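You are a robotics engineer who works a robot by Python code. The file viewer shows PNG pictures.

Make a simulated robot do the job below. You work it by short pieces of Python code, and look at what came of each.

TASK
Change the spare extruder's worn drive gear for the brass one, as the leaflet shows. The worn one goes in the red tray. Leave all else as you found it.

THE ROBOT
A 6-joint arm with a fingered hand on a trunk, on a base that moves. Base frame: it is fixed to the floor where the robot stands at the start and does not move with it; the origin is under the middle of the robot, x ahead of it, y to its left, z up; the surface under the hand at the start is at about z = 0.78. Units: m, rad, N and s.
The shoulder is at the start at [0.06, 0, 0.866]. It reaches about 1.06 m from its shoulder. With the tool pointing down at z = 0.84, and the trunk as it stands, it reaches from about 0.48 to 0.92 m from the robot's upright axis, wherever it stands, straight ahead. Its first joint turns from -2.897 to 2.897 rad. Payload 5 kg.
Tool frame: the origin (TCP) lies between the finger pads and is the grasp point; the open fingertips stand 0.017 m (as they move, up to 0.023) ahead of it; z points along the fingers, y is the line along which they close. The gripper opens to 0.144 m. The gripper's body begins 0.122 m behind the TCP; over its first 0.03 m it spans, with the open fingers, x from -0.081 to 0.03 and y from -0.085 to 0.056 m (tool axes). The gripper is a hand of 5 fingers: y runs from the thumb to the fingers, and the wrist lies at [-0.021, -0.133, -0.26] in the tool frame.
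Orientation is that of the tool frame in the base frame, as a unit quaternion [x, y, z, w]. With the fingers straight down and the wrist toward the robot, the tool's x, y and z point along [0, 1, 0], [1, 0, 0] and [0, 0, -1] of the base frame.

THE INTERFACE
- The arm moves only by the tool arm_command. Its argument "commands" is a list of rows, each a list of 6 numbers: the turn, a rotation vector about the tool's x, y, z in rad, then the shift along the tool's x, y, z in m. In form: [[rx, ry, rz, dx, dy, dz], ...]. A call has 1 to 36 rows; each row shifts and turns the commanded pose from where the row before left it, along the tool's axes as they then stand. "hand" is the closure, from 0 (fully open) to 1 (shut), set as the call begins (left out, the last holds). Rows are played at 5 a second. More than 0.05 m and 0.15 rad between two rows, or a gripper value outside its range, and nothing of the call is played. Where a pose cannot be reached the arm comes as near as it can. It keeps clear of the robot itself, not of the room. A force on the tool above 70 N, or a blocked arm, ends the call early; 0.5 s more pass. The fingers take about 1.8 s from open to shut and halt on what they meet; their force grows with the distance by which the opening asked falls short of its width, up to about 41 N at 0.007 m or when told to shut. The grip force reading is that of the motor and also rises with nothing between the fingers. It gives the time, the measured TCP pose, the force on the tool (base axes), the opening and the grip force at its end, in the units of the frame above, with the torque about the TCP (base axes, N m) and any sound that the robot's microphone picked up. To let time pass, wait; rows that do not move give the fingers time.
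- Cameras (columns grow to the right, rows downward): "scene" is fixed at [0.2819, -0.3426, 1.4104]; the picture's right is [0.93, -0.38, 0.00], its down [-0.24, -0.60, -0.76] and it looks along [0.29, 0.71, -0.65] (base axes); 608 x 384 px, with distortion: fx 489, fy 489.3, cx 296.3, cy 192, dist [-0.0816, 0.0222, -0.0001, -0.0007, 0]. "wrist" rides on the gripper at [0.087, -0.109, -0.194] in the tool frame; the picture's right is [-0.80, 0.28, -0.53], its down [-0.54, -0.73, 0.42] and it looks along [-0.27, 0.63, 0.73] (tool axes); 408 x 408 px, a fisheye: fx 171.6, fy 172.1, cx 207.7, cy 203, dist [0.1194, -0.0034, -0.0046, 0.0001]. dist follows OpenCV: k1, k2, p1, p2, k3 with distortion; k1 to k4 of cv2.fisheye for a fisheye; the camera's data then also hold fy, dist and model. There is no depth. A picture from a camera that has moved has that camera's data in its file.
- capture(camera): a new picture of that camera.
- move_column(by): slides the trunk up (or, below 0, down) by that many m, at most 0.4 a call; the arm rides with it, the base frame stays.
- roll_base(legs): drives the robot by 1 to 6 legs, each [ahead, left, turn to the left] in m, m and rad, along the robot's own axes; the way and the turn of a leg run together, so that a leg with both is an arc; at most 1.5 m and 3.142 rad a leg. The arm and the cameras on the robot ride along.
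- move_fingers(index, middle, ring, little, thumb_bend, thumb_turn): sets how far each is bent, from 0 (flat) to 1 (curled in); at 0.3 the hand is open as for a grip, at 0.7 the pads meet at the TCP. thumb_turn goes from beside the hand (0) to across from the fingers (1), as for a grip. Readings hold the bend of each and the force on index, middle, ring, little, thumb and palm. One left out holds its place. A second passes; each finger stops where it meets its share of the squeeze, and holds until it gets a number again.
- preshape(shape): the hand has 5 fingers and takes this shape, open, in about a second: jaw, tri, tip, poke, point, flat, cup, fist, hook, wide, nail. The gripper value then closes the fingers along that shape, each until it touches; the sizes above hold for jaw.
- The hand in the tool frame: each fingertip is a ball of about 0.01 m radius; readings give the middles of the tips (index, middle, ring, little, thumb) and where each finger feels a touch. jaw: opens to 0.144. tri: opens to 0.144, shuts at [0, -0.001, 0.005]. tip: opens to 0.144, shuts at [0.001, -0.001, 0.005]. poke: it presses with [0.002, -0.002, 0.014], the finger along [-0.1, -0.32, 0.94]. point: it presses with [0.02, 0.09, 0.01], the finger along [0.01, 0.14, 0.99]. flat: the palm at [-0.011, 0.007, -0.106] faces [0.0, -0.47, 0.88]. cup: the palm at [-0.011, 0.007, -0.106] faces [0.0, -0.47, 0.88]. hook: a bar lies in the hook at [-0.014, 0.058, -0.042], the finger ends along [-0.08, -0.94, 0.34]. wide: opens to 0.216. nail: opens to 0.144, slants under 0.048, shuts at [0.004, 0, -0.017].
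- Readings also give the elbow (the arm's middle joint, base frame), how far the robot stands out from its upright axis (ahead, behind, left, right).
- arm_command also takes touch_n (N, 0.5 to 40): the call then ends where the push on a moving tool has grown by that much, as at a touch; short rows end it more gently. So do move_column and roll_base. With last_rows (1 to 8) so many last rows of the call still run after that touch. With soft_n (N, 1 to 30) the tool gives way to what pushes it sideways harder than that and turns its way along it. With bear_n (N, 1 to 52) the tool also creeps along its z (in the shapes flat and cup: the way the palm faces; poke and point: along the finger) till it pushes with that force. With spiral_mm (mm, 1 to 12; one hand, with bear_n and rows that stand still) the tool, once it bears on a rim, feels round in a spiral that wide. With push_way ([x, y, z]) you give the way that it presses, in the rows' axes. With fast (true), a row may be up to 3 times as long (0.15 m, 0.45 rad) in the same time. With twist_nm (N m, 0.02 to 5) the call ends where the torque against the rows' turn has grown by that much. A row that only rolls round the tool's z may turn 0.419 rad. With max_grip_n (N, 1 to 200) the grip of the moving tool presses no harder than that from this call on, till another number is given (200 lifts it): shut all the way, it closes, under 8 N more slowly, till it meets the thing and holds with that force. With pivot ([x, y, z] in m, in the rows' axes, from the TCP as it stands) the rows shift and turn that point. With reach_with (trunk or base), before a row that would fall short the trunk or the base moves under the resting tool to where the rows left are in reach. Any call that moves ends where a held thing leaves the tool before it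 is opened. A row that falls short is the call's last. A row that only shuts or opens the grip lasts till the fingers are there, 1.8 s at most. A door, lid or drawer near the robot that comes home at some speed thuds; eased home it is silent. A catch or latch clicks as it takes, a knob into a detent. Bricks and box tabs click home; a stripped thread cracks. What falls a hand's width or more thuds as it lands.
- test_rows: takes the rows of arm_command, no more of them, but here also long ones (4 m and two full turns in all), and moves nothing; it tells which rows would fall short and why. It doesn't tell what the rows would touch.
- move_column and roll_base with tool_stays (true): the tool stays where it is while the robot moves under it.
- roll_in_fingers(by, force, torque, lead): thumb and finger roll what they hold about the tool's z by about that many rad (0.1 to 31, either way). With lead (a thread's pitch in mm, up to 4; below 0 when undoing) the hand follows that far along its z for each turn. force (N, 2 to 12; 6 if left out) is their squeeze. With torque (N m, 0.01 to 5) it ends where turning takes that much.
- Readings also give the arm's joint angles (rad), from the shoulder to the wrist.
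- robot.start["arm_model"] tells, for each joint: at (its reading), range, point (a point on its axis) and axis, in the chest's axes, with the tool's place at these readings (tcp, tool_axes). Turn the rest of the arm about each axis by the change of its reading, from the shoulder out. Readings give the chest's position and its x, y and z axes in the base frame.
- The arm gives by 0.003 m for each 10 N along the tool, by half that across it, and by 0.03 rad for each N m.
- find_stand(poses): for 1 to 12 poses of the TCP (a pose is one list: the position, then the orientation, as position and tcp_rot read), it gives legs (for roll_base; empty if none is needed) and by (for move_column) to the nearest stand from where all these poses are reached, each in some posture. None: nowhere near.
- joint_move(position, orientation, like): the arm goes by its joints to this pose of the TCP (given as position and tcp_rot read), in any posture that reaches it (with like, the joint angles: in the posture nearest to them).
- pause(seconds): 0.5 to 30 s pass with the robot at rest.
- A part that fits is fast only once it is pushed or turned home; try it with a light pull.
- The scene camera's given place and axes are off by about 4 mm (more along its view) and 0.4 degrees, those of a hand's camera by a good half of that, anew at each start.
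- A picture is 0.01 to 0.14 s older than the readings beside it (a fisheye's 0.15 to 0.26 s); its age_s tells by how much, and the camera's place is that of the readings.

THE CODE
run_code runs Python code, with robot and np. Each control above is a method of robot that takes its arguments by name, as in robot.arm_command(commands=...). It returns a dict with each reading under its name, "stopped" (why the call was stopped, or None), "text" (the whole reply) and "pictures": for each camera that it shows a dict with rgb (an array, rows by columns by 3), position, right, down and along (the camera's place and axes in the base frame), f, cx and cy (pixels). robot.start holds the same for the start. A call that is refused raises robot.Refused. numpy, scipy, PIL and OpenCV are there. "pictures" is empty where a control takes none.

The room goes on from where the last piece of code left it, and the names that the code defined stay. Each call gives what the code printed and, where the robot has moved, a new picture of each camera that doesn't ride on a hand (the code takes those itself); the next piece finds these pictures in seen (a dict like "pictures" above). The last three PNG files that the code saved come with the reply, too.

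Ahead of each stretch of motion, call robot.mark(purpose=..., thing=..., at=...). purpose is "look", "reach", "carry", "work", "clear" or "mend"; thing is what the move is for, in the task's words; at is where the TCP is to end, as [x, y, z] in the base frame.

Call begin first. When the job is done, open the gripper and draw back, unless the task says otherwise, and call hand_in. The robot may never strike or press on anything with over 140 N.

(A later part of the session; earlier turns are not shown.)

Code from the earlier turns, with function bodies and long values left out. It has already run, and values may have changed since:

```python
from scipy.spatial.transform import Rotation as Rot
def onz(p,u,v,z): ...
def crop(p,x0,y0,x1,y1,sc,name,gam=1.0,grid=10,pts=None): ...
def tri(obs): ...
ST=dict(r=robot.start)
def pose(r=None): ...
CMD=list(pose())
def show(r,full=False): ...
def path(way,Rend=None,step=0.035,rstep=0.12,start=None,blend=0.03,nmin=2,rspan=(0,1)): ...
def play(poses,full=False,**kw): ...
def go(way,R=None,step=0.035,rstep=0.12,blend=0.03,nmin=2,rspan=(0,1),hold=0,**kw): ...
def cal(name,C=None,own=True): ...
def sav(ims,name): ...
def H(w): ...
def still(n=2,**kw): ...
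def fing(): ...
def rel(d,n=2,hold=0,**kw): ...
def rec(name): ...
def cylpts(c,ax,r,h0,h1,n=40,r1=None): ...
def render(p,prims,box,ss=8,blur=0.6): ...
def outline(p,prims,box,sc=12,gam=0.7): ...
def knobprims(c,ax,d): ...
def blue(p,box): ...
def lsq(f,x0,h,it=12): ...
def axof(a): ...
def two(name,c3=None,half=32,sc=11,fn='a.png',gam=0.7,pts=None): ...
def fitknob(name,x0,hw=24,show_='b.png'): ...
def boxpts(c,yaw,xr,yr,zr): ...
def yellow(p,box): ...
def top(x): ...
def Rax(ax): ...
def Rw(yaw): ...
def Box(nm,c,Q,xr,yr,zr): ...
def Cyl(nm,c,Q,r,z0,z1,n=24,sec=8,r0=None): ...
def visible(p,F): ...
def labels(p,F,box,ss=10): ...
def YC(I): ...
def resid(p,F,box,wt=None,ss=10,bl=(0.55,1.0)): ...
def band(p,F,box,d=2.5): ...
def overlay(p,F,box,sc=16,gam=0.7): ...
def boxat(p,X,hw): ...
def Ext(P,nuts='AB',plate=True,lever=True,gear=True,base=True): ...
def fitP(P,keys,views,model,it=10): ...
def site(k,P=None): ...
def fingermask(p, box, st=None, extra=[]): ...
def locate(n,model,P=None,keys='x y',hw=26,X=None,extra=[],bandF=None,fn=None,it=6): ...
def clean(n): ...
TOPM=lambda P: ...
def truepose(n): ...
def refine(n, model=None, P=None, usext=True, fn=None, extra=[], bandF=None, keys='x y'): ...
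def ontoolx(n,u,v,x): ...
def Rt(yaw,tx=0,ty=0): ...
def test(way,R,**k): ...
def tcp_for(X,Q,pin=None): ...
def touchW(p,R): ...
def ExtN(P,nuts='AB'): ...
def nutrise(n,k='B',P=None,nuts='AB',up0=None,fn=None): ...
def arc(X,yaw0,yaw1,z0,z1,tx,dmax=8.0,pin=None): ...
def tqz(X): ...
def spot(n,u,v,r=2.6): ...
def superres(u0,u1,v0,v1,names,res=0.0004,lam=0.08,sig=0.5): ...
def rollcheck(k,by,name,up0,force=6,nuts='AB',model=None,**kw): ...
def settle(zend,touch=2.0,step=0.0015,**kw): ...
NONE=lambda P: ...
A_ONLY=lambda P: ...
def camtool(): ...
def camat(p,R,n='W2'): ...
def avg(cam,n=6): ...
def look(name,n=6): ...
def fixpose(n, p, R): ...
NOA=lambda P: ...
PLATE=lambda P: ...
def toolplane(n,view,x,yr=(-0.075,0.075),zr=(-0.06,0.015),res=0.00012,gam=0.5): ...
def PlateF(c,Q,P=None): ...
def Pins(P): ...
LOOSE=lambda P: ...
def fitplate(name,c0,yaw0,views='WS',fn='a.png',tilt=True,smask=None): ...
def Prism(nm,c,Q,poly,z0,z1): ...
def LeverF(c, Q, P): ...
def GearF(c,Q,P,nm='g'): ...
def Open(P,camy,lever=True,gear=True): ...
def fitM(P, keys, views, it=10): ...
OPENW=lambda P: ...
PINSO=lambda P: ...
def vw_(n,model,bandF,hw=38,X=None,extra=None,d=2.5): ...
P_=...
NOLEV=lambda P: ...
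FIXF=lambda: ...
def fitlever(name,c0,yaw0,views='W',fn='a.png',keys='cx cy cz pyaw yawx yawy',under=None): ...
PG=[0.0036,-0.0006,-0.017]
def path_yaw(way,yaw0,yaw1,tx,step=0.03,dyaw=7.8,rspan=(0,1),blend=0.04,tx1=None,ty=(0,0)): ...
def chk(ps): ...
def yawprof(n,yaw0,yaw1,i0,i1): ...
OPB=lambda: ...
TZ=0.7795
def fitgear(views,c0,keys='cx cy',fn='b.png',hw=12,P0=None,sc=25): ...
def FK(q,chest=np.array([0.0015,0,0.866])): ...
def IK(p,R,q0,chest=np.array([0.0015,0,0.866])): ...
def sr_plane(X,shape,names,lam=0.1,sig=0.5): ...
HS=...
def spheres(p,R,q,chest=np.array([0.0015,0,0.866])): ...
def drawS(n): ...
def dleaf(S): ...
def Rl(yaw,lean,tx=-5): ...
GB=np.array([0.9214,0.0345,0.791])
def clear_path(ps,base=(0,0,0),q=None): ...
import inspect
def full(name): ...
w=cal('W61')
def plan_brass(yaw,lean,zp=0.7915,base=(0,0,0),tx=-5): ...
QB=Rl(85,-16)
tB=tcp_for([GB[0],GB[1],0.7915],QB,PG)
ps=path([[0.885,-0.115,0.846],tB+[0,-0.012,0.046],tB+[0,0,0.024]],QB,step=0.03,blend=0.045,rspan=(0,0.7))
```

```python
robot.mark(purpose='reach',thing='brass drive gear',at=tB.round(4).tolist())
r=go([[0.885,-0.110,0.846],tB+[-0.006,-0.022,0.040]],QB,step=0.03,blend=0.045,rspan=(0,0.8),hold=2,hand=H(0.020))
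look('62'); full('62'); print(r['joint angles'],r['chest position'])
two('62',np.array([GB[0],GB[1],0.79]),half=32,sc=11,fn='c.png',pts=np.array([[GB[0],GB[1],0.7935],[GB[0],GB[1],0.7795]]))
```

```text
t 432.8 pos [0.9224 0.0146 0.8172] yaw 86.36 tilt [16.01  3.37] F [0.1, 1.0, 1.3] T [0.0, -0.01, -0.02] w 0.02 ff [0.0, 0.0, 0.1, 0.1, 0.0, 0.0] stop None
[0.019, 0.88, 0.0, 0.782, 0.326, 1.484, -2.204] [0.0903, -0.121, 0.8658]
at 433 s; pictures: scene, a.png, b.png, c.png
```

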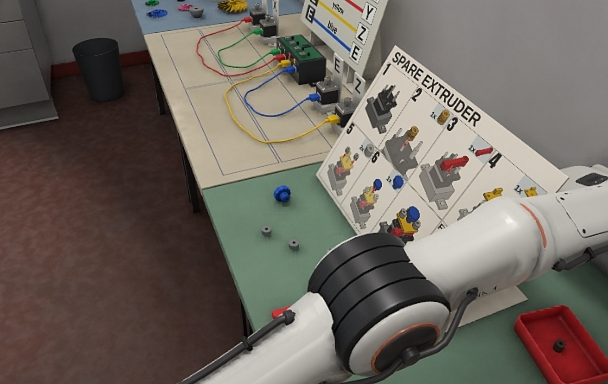

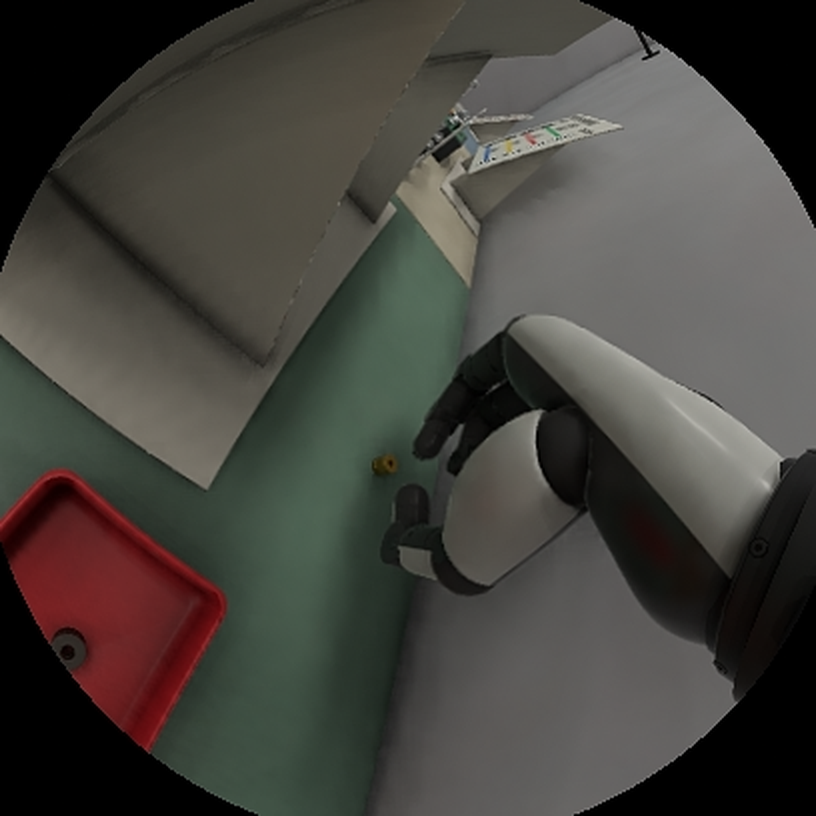

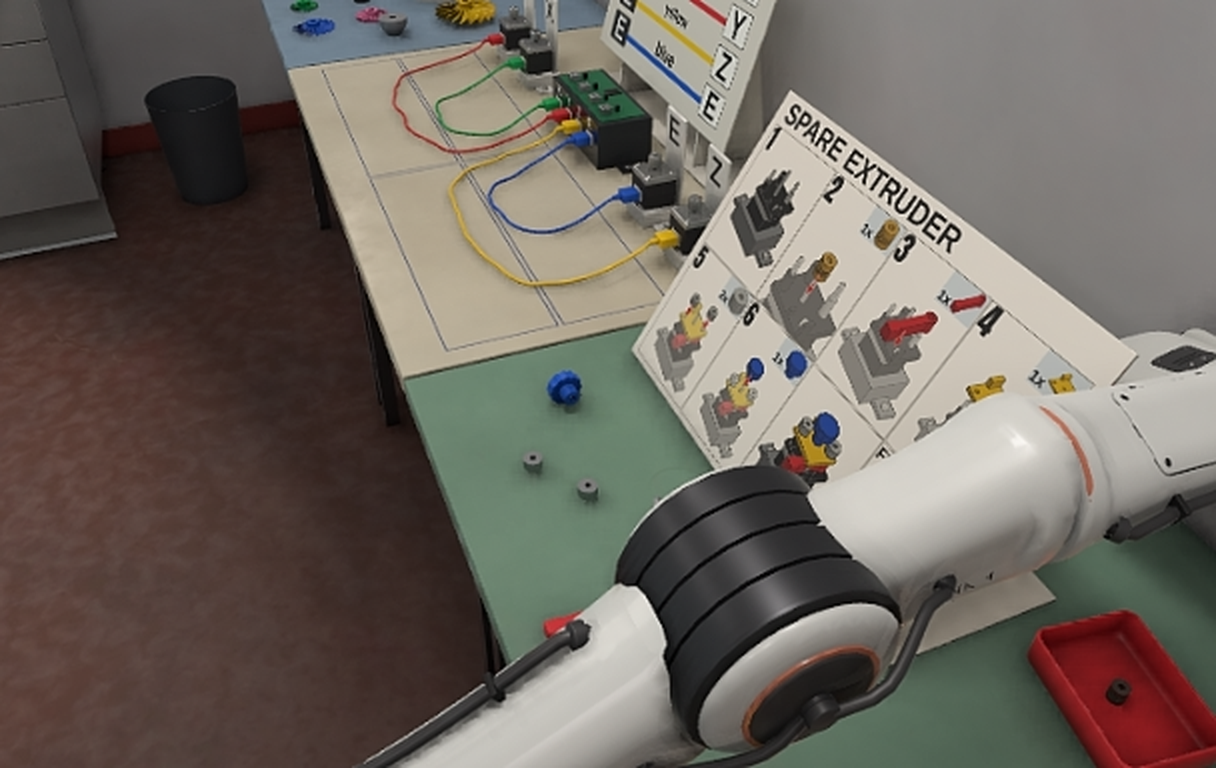

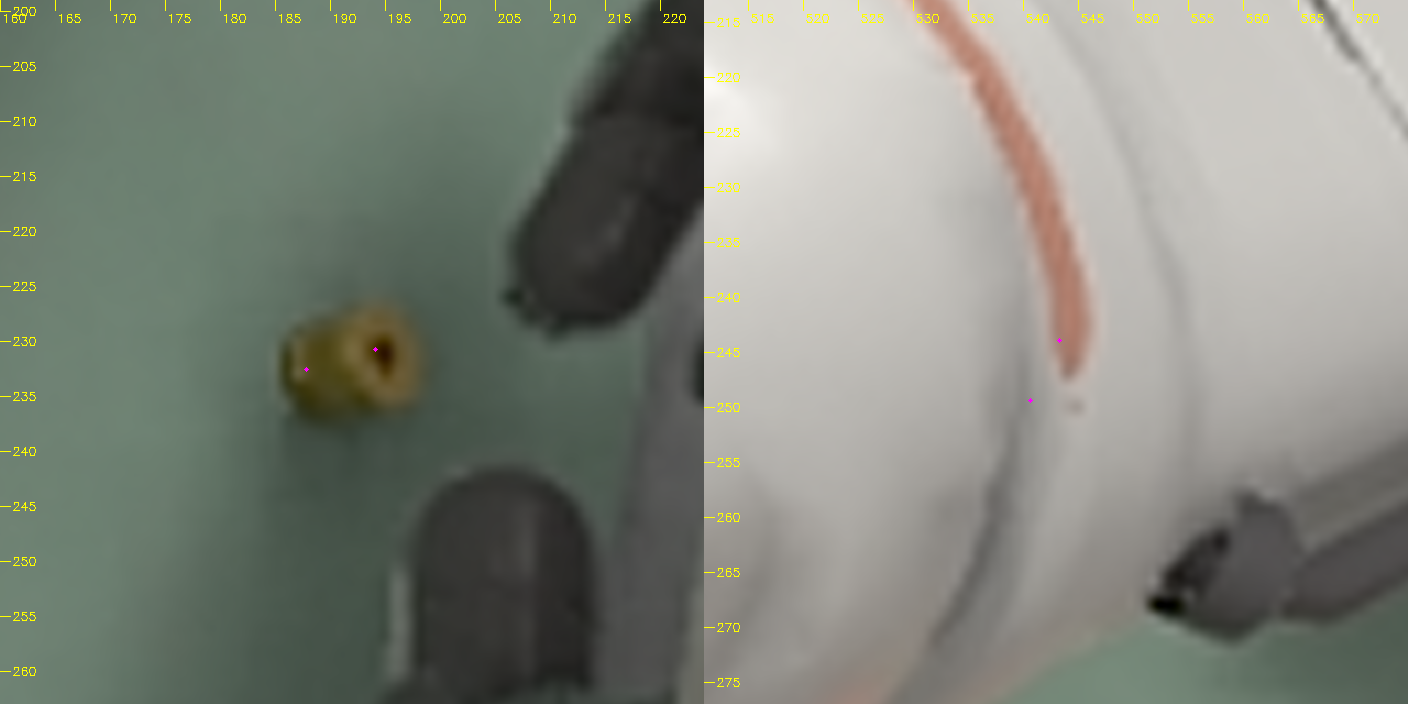

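```python
Pg=fitgear(['W62'],[GB[0],GB[1],0.7935],'cx cy',fn='b.png')
p,R=truepose('W62'); print(p,CMD[0],np.degrees(Rot.from_matrix(R@CMD[1].T).as_rotvec()).round(2))
print({k:round(Pg[k],4) for k in ('cx','cy','cz','gr','gh')})
w=cal('W62')
for uv in [(187,395),(198,335),(232,170),(235,145)]: print(uv,onz(w,*uv,TZ).round(4))
print('worn gear',onz(w,33.7,326,0.796))
```

```text
{'cx': 0.9231, 'cy': 0.0346} 4804
[0.92360415 0.01573214 0.81774718] [0.92366448 0.01386426 0.8162633 ] [-0.12  0.11  0.05]
{'cx': np.float64(0.9231), 'cy': np.float64(0.0346), 'cz': 0.7935, 'gr': np.float64(0.0071), 'gh': 0.014}
(187, 395) [ 0.9928 -0.1861  0.7795]
(198, 335) [ 0.9893 -0.1019  0.7795]
(232, 170) [1.0038 0.2853 0.7795]
(235, 145) [1.0016 0.4208 0.7795]
worn gear [ 0.79355819 -0.13675933  0.796     ]
at 433 s; pictures: b.png
```

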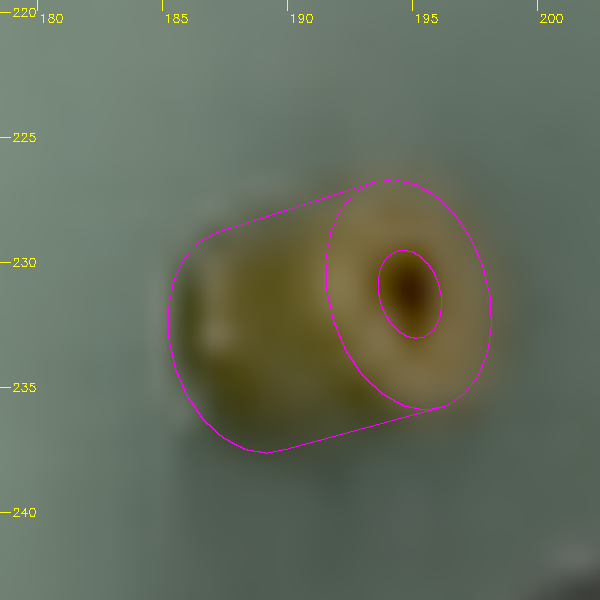

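```python
fixpose('W62',CMD[0]+[0,0,0.0005],CMD[1]); Pg=fitgear(['W62'],[GB[0],GB[1],0.7935],'cx cy',fn='b.png')
gb=np.array([Pg['cx'],Pg['cy']]); print(gb)
tB=tcp_for([gb[0],gb[1],0.7905],QB,PG)
ps=path([tB+[0,0,0.026],tB+[0,0,0.010]],QB,step=0.006,blend=0.012)
r=play(ps+[ps[-1]]*2,touch_n=3.0)
look('63'); two('63',np.array([gb[0],gb[1],0.79]),half=28,sc=12,fn='c.png',pts=np.array([[gb[0],gb[1],0.7935]]))
fing()
```

```text
{'cx': 0.9225, 'cy': 0.032} 4872
[0.92254348 0.03202946]
t 435.4 pos [0.9314 0.0345 0.7845] yaw 86.36 tilt [16.01  3.37] F [-0.7, 0.2, -0.2] T [0.02, 0.03, 0.0] w 0.02 ff [0.0, 0.0, 0.1, 0.1, 0.0, 0.1] stop None
tips tool [ 0.0038  0.0208 -0.0151] [ 0.0035 -0.0215 -0.0179] mid world [0.9233 0.0335 0.7993] grip 0.0 {'mean force': [0.03, -0.26, -0.37]}
at 435 s; pictures: scene, b.png, c.png
```

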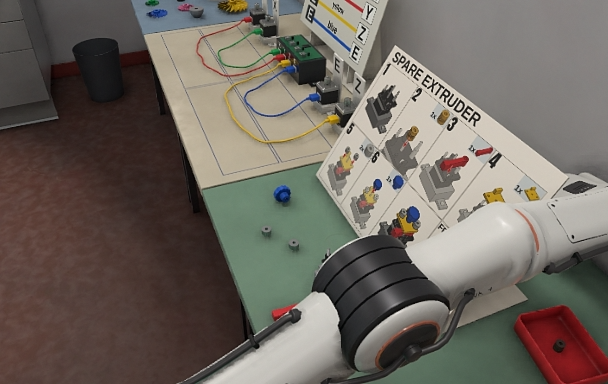

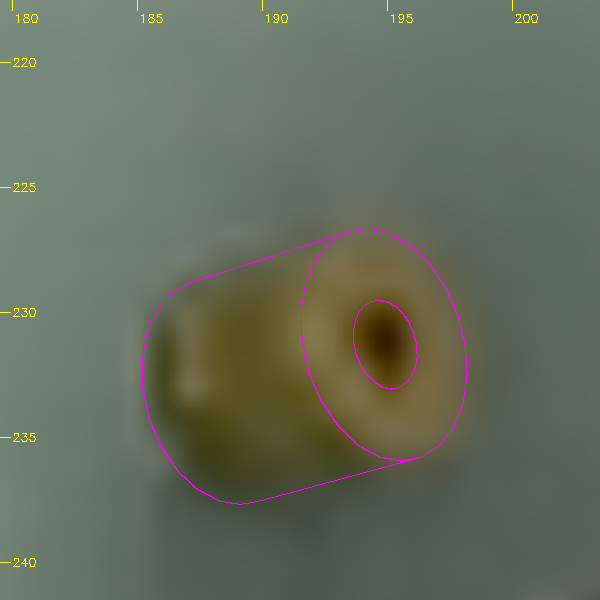

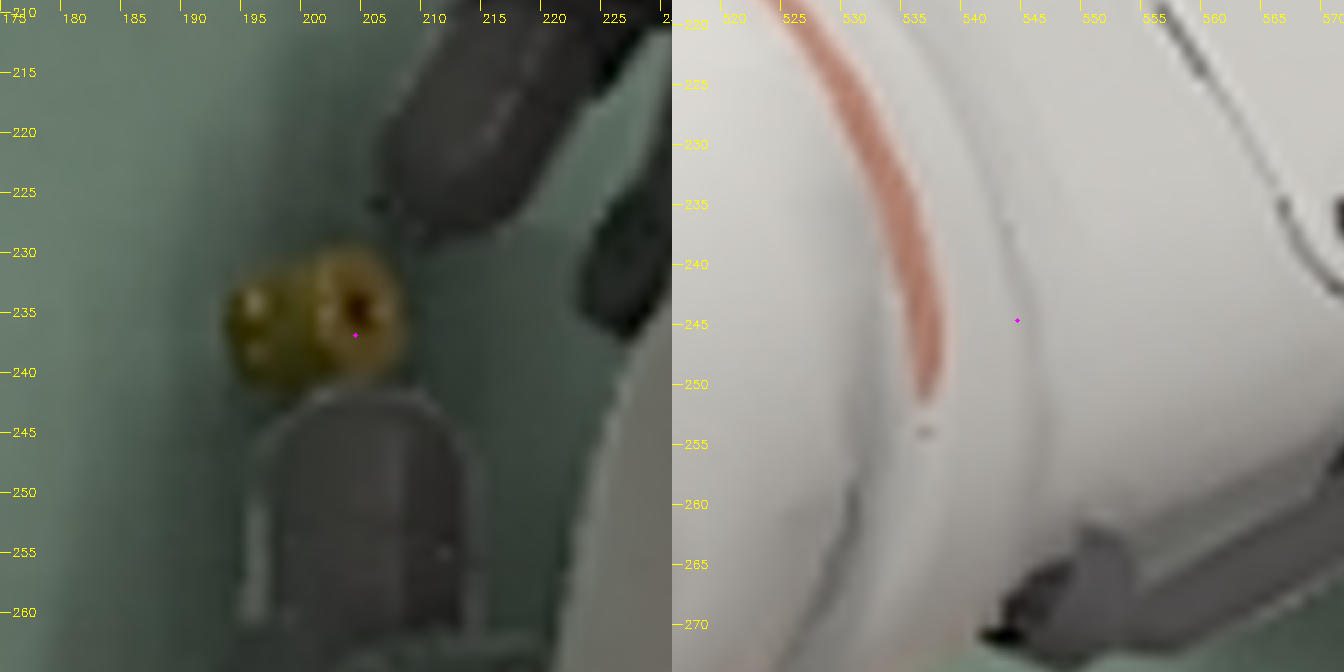

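```python
fixpose('W63',CMD[0],CMD[1]); Pg=fitgear(['W63'],[gb[0],gb[1],0.7935],'cx cy',fn='b.png')
print(CMD[0],CMD[0]+CMD[1]@PG)
Pg2=fitgear(['W62','W63'],[gb[0],gb[1],0.7935],'cx cy cz',fn='a.png')
```

```text
{'cx': 0.9219, 'cy': 0.033} 4323
[0.93080796 0.03339372 0.7852633 ] [0.92254348 0.03202946 0.8005    ]
{'cx': 0.923, 'cy': 0.0329, 'cz': 0.7927} 10209
at 435 s; pictures: b.png, a.png
```

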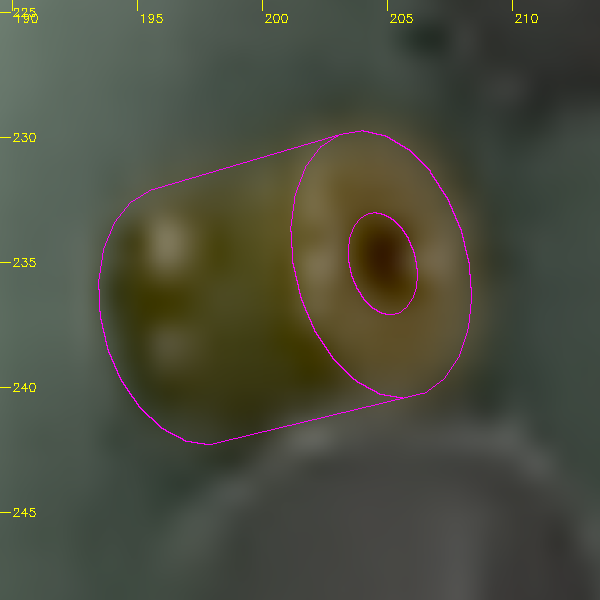

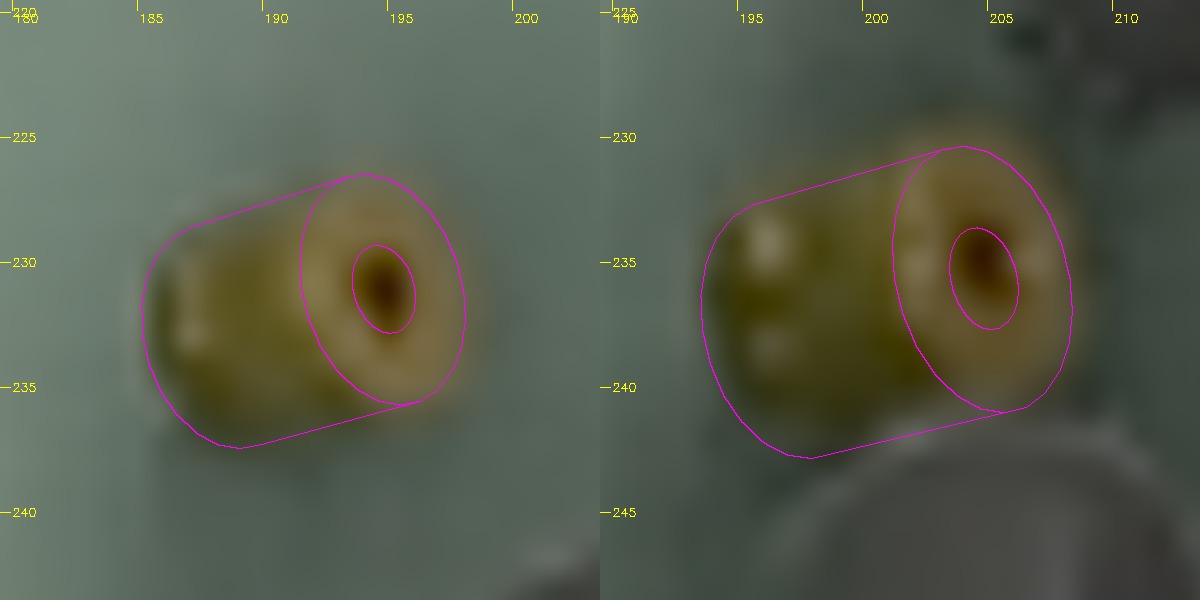

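```python
tB=tcp_for([0.9221,0.0330,0.7890],QB,PG); c0=CMD[0].copy()
ps=[(np.r_[c0[:2]+(tB[:2]-c0[:2])*min(1,(i+1)/2),c0[2]+(tB[2]-c0[2])*(i+1)/7],QB) for i in range(7)]
r=play(ps,touch_n=2.0); fing()
if r['stopped']: CMD[:]=np.r_[tB[:2],r['position'][2]],QB
look('64'); two('64',np.array([gb[0],gb[1],0.79]),half=28,sc=12,fn='c.png')
fixpose('W64',CMD[0],CMD[1]); Pg=fitgear(['W64'],[0.9221,0.033,0.7935],'cx cy',fn='b.png')
```

```text
t 437.4 pos [0.93   0.0349 0.7786] yaw 86.21 tilt [16.01  3.13] F [0.0, 0.1, 0.8] T [-0.01, 0.02, 0.02] w 0.0207 ff [0.1, 0.0, 0.0, 0.0, 1.5, 0.0] stop stopped in row 7: the force on the tool changed by as much as was asked; the commanded pose now lies on the row's line, as far along as the tool got
tips tool [ 0.0038  0.0208 -0.0151] [ 0.0033 -0.0208 -0.0182] mid world [0.9219 0.0343 0.7936] grip 0.0 {'touch': [None, None, None, None, [0.0108, -0.0151, -0.0074]]}
{'cx': 0.923, 'cy': 0.0332} 2085
at 437 s; pictures: scene, c.png, b.png
```

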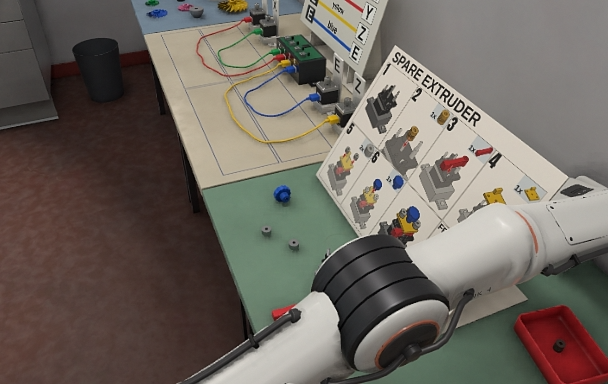

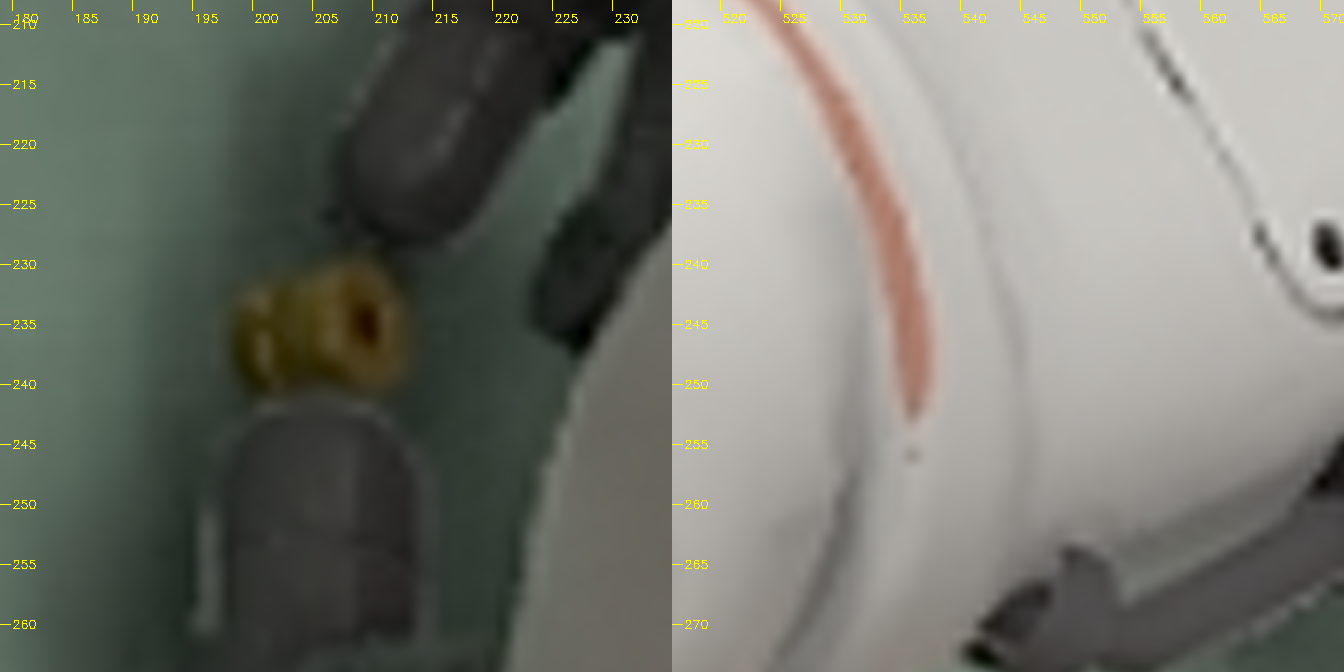

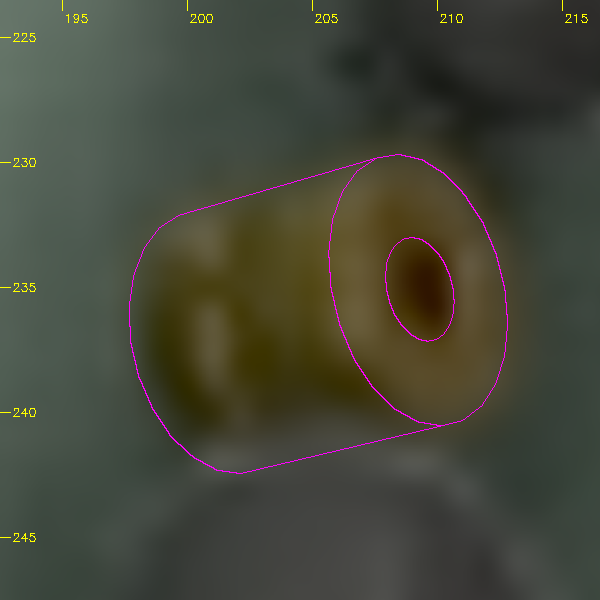

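```python
t=CMD[0]+[0.0002,0,-0.0016]
r=play([(CMD[0]+[0.0001,0,-0.0008],QB),(t,QB),(t,QB),(t,QB),(t,QB)],hand=1.0,max_grip_n=9); fing()
look('65'); two('65',np.array([gb[0],gb[1],0.79]),half=28,sc=12,fn='c.png')
```

```text
t 439.6 pos [0.9304 0.0357 0.7764] yaw 86.21 tilt [16.01  3.13] F [0.7, -1.2, 3.3] T [-0.03, 0.04, 0.01] w 0.0095 ff [7.4, 0.0, 0.1, 0.0, 8.1, 0.0] stop None
tips tool [ 0.005   0.0136 -0.0171] [ 0.0031 -0.0162 -0.0191] mid world [0.9214 0.0338 0.7925] grip 9.1 {'mean force': [0.21, -0.74, 2.2], 'touch': [[0.0073, 0.0062, -0.0161], None, None, None, [0.0064, -0.0092, -0.0172]]}
at 440 s; pictures: scene, c.png
```

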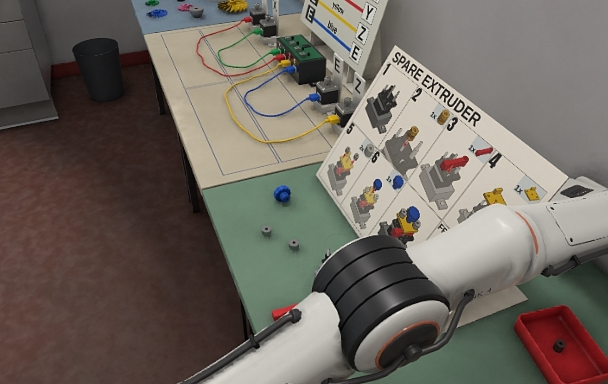

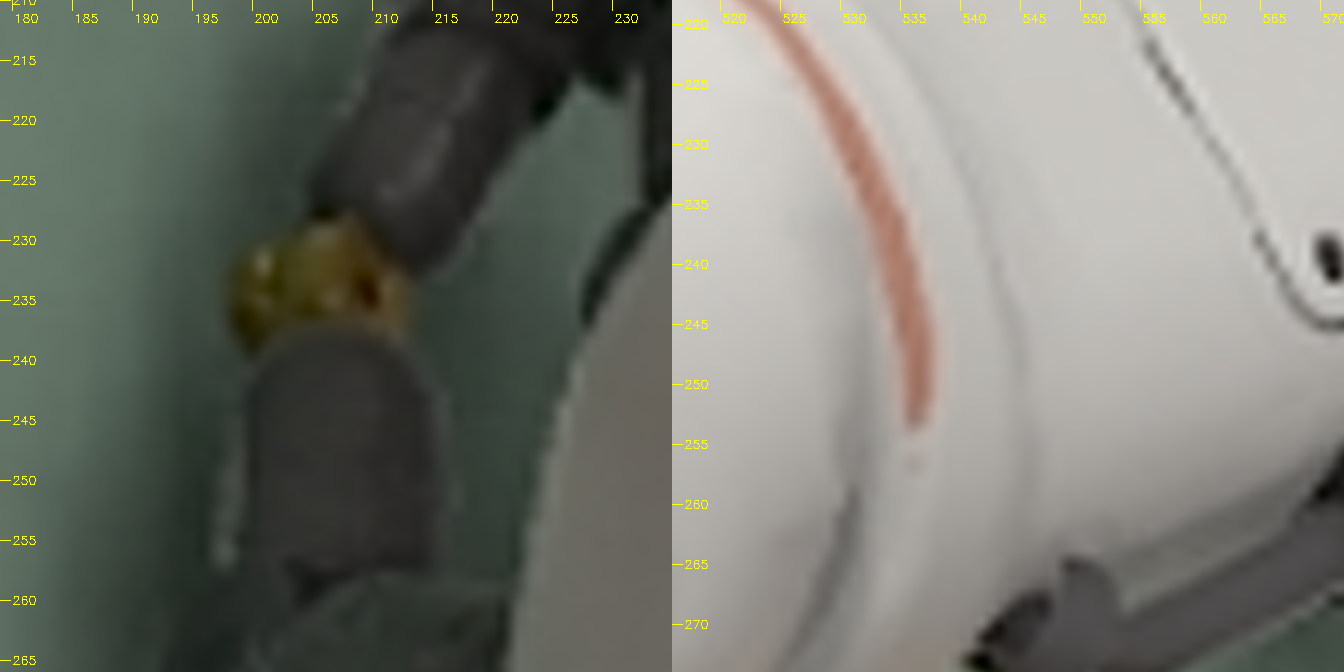

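```python
QI=Rl(88.7,-16)
robot.mark(purpose='carry',thing='brass drive gear',at=[0.551,0.098,0.834])
r=go([CMD[0]+[-0.002,0,0.03]],step=0.008,nmin=4,hold=2); fing()
look('66'); two('66',CMD[0]+CMD[1]@PG,half=28,sc=12,fn='c.png')
way=[[0.915,-0.02,0.85],[0.87,-0.13,0.875],[0.75,-0.175,0.888],[0.64,-0.17,0.888]]
ps=path(way,QI,step=0.035,blend=0.06,rspan=(0.3,1)); chk(ps); q=clear_path(ps)
```

```text
t 441.3 pos [0.929  0.0347 0.8059] yaw 86.26 tilt [16.12  3.46] F [-0.3, 0.8, -0.6] T [-0.03, -0.01, -0.01] w 0.009 ff [6.5, 0.0, 0.0, 0.0, 6.5, 0.1] stop None
tips tool [ 0.005   0.0131 -0.0155] [ 0.0031 -0.0162 -0.0191] mid world [0.9202 0.0325 0.8212] grip 8.9 {'mean force': [-0.07, 0.07, 0.43], 'touch': [[0.0059, 0.0055, -0.0166], None, None, None, [0.0066, -0.0079, -0.0185]]}
frame diffs [0.63, 0.88, 0.88, 1.24, 0.87, 1.17, 1.33]
17 rows, max 0.007 0.032 every row is in reach

leaflet clearance 34 mm, max x 0.983, ik err 0.0000, last elbow 1.75
at 441 s; pictures: scene, c.png
```

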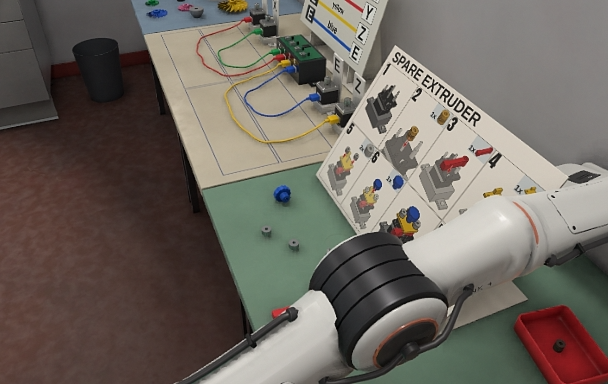

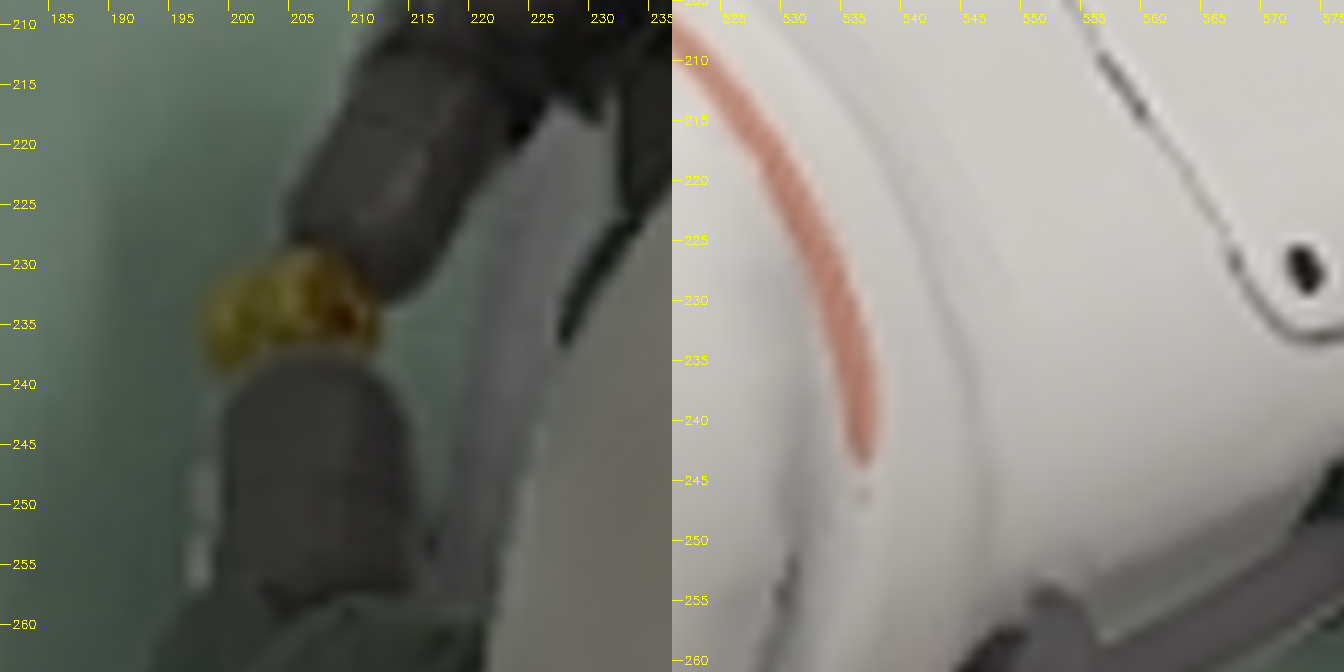

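```python
r=play(ps); fing()
for f in (0,.25,.5,.75,1):
    d=np.array([-0.09,0.121,0])*f; clear_path([(CMD[0]+d,QI)],base=d)
d=np.array([-0.09,0.121,0])
tI=tcp_for([0.5428,0.0955,0.897],QI,[0.0055,-0.001,-0.017])
clear_path(path([tI,tI-[0,0,0.046]],QI,start=(CMD[0]+d,QI)),base=d)
print(r['chest position'],{k:v for k,v in r.items() if 'chest' in k})
```

```text
t 445.8 pos [ 0.6397 -0.1686  0.8862] yaw 90.21 tilt [16.    4.58] F [0.3, -0.5, -0.7] T [0.01, -0.02, -0.02] w 0.0089 ff [6.3, 0.0, 0.0, 0.0, 6.3, 0.0] stop None
tips tool [ 0.005   0.0131 -0.0155] [ 0.0031 -0.0162 -0.0191] mid world [ 0.631  -0.1714  0.9015] grip 9.8 {'touch': [[0.0055, 0.0062, -0.0165], None, None, None, [0.006, -0.0082, -0.0191]]}
leaflet clearance 96 mm, max x 0.694, ik err 0.0000, last elbow 1.75
leaflet clearance 81 mm, max x 0.672, ik err 0.0000, last elbow 1.75
leaflet clearance 77 mm, max x 0.649, ik err 0.0000, last elbow 1.75
leaflet clearance 87 mm, max x 0.627, ik err 0.0000, last elbow 1.75
leaflet clearance 106 mm, max x 0.604, ik err 0.0000, last elbow 1.75
leaflet clearance 79 mm, max x 0.607, ik err 0.0000, last elbow 1.96
[0.0913, -0.1209, 0.8667] {'chest position': [0.0913, -0.1209, 0.8667], 'chest axes': [[1.0, 0.0, -0.0008], [0.0, 1.0, -0.0001], [0.0008, 0.0001, 1.0]]}
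at 446 s; pictures: scene
```

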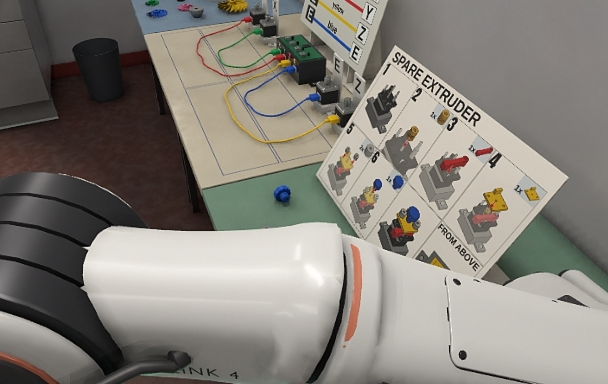

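```python
r=robot.roll_base(legs=[[-0.09,0.121,0]]); show(r); print(r['chest position'],r['chest axes'])
p,R=pose(r); CMD[:]=p,R
print(np.degrees(Rot.from_matrix(R@QI.T).as_rotvec()).round(2))
r=go([tI+[0,-0.02,0.004],tI],QI,step=0.03,blend=0.02,hold=2); fing()
look('67'); full('67')
two('67',site('C')+[0,0,0.02],half=36,sc=10,fn='c.png')
```

```text
t 447.3 pos [ 0.5505 -0.0472  0.8866] yaw 90.21 tilt [16.    4.58] F [0.2, 0.8, 0.1] T [0.02, 0.02, 0.02] w 0.0089 ff [6.4, 0.0, 0.0, 0.0, 6.4, 0.0] stop None
[0.0013, -0.0001, 0.8653] [[1.0, 0.0, -0.001], [0.0, 1.0, 0.0002], [0.001, -0.0002, 1.0]]
[-0.09 -0.18  0.11]
t 449.1 pos [0.5525 0.0983 0.8809] yaw 90.21 tilt [16.    4.58] F [0.3, 0.0, -0.3] T [0.0, 0.0, -0.01] w 0.0089 ff [6.2, 0.1, 0.0, 0.1, 6.3, 0.1] stop None
tips tool [ 0.005   0.0131 -0.0155] [ 0.0031 -0.0162 -0.0191] mid world [0.5438 0.0955 0.8962] grip 9.0 {'mean force': [0.16, 0.08, -0.24], 'touch': [[0.0056, 0.0066, -0.0173], None, None, None, [0.0061, -0.0081, -0.0193]]}
frame diffs [0.34, 0.48, 0.52, 0.63, 0.73, 0.77, 0.69]
at 449 s; pictures: scene, a.png, b.png, c.png
```

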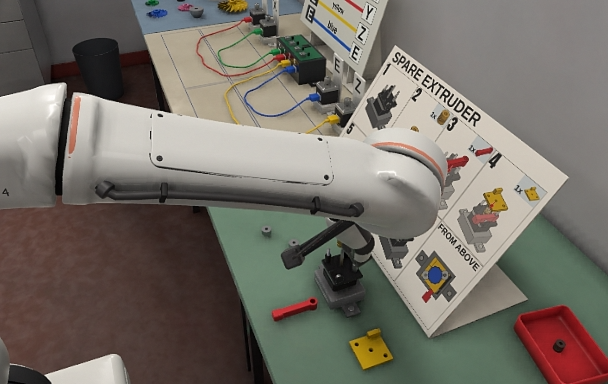

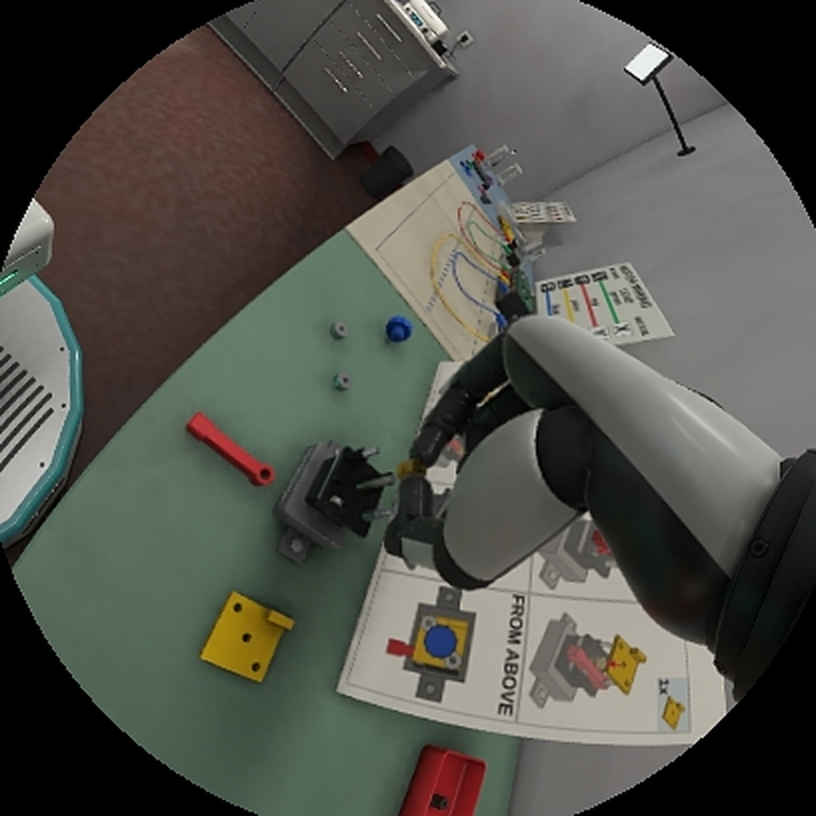

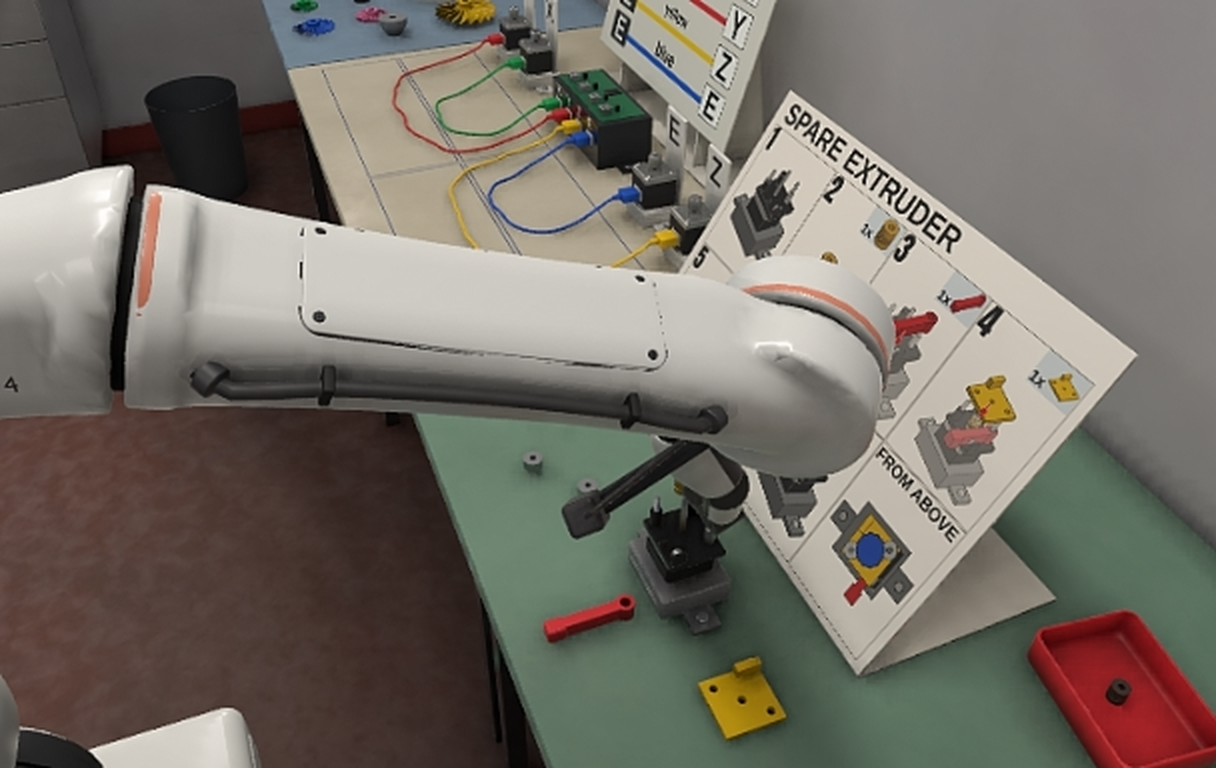

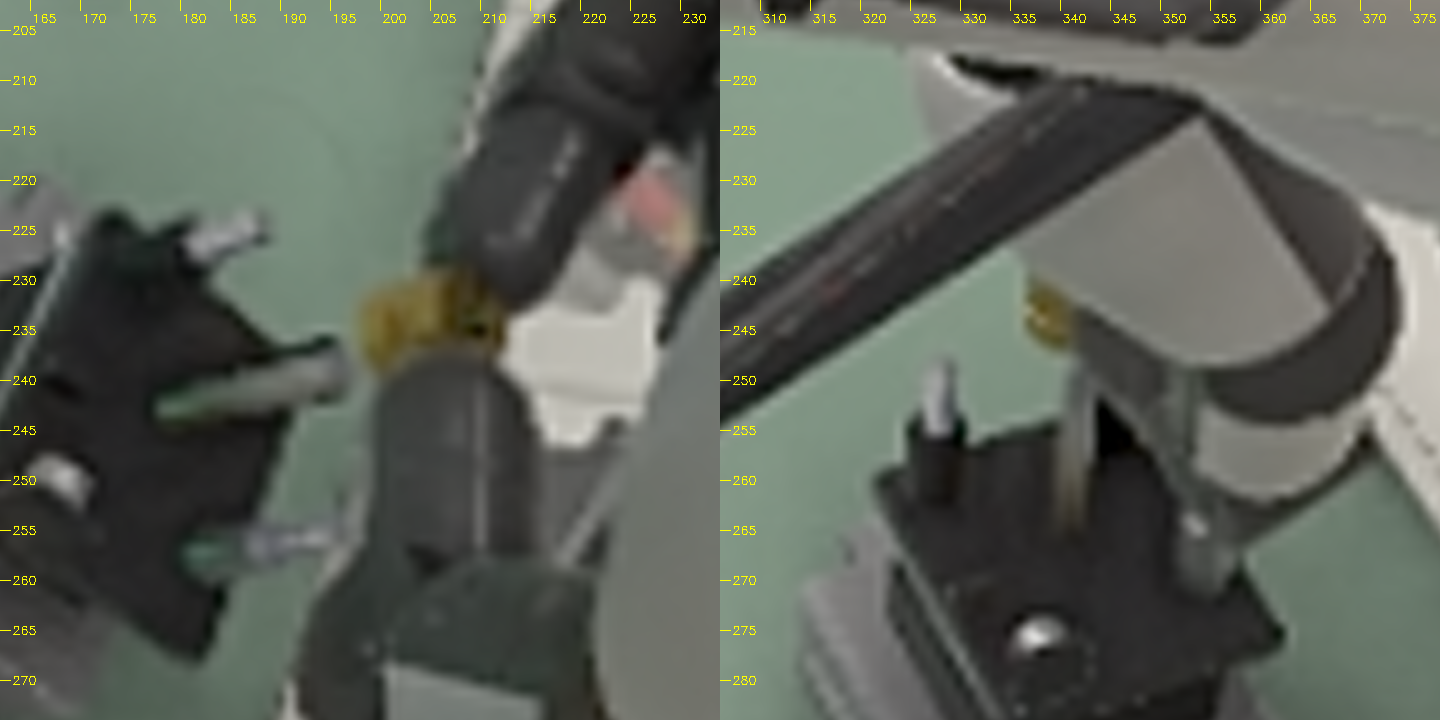

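```python
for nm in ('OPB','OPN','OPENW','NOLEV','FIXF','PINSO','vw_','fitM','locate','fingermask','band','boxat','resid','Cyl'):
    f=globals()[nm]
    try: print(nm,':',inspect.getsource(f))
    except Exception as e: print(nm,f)
print({k:round(float(v),4) for k,v in P_.items()})
```

```text
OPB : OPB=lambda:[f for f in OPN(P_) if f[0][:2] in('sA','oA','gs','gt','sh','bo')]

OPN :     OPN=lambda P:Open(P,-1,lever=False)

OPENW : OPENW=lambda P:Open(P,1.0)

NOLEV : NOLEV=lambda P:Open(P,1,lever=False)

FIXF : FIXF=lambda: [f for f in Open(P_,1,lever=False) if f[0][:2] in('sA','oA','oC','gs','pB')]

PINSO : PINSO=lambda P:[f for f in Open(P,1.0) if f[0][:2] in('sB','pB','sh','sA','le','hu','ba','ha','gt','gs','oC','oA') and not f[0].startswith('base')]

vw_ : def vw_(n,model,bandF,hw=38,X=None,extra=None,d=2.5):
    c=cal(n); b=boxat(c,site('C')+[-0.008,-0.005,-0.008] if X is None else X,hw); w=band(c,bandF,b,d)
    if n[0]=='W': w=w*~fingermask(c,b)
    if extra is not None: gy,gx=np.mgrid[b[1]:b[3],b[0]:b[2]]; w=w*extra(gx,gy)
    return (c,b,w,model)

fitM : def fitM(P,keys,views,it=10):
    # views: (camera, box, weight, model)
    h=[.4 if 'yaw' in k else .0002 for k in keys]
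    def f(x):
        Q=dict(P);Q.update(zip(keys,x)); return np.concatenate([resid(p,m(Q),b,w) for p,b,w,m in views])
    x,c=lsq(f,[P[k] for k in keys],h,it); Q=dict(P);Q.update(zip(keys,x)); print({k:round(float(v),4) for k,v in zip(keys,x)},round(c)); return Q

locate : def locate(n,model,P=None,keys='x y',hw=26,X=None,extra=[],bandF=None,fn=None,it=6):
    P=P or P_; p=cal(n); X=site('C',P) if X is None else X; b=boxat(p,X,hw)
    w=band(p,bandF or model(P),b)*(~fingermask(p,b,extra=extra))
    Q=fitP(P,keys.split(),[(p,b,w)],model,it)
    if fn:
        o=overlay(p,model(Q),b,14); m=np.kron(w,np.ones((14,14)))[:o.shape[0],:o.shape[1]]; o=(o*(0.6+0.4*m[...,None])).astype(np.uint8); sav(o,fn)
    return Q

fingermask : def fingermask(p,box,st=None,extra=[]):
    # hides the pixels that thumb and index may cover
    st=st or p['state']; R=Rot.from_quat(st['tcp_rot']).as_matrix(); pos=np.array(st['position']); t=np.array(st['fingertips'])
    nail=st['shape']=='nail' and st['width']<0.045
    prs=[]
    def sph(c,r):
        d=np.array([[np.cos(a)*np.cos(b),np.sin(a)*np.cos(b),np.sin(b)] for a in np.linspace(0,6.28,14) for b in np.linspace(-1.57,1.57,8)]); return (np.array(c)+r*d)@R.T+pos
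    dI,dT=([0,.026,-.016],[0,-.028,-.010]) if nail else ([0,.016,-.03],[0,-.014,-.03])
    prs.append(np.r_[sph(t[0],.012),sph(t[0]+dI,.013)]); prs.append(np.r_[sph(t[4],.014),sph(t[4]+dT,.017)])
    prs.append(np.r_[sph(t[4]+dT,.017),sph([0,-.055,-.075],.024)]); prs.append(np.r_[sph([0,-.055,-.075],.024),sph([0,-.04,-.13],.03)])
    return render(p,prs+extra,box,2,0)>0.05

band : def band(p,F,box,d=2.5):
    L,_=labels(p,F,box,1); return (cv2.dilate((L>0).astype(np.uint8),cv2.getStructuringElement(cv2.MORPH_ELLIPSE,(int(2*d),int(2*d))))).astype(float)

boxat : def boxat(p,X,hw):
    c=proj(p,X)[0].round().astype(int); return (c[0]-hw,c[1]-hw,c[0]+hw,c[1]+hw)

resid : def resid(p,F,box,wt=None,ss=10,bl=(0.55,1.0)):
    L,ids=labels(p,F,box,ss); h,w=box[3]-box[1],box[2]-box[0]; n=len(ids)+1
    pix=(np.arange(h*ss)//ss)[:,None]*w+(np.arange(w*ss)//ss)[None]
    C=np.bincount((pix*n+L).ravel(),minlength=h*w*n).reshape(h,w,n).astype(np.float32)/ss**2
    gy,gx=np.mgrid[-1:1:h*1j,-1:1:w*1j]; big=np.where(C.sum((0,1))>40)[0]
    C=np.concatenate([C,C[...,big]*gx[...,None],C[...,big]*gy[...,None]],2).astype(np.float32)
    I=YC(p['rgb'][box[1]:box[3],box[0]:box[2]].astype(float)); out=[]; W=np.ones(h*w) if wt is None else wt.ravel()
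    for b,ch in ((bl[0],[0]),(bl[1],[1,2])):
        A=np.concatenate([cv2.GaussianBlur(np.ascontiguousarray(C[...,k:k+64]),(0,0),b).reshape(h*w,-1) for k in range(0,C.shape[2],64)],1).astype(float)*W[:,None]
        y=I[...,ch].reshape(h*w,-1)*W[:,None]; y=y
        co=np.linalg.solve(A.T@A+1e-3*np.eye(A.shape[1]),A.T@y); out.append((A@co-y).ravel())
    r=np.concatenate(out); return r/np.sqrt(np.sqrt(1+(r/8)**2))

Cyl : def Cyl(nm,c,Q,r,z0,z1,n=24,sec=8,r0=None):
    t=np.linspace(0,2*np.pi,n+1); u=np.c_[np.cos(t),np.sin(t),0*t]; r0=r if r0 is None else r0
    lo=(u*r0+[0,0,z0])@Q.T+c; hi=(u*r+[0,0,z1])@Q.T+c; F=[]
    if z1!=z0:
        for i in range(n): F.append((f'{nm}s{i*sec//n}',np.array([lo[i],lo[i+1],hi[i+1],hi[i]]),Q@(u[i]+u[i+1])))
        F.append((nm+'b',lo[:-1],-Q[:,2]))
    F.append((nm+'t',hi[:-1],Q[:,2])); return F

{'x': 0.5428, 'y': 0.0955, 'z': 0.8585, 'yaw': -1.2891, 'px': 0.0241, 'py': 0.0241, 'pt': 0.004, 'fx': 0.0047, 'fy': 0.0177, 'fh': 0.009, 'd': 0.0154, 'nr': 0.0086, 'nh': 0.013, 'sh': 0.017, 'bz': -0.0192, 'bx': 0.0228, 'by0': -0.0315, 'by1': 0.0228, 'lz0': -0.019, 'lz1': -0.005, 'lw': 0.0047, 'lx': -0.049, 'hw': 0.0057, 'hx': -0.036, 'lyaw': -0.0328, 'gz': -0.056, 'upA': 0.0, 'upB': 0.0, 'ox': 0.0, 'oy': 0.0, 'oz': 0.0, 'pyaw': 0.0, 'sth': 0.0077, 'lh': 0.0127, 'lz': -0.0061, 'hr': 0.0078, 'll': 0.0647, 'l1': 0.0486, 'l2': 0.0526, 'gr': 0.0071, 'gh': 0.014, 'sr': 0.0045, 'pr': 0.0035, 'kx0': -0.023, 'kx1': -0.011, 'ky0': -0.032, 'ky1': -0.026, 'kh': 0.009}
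at 449 s; pictures: none, as the robot has not moved
```

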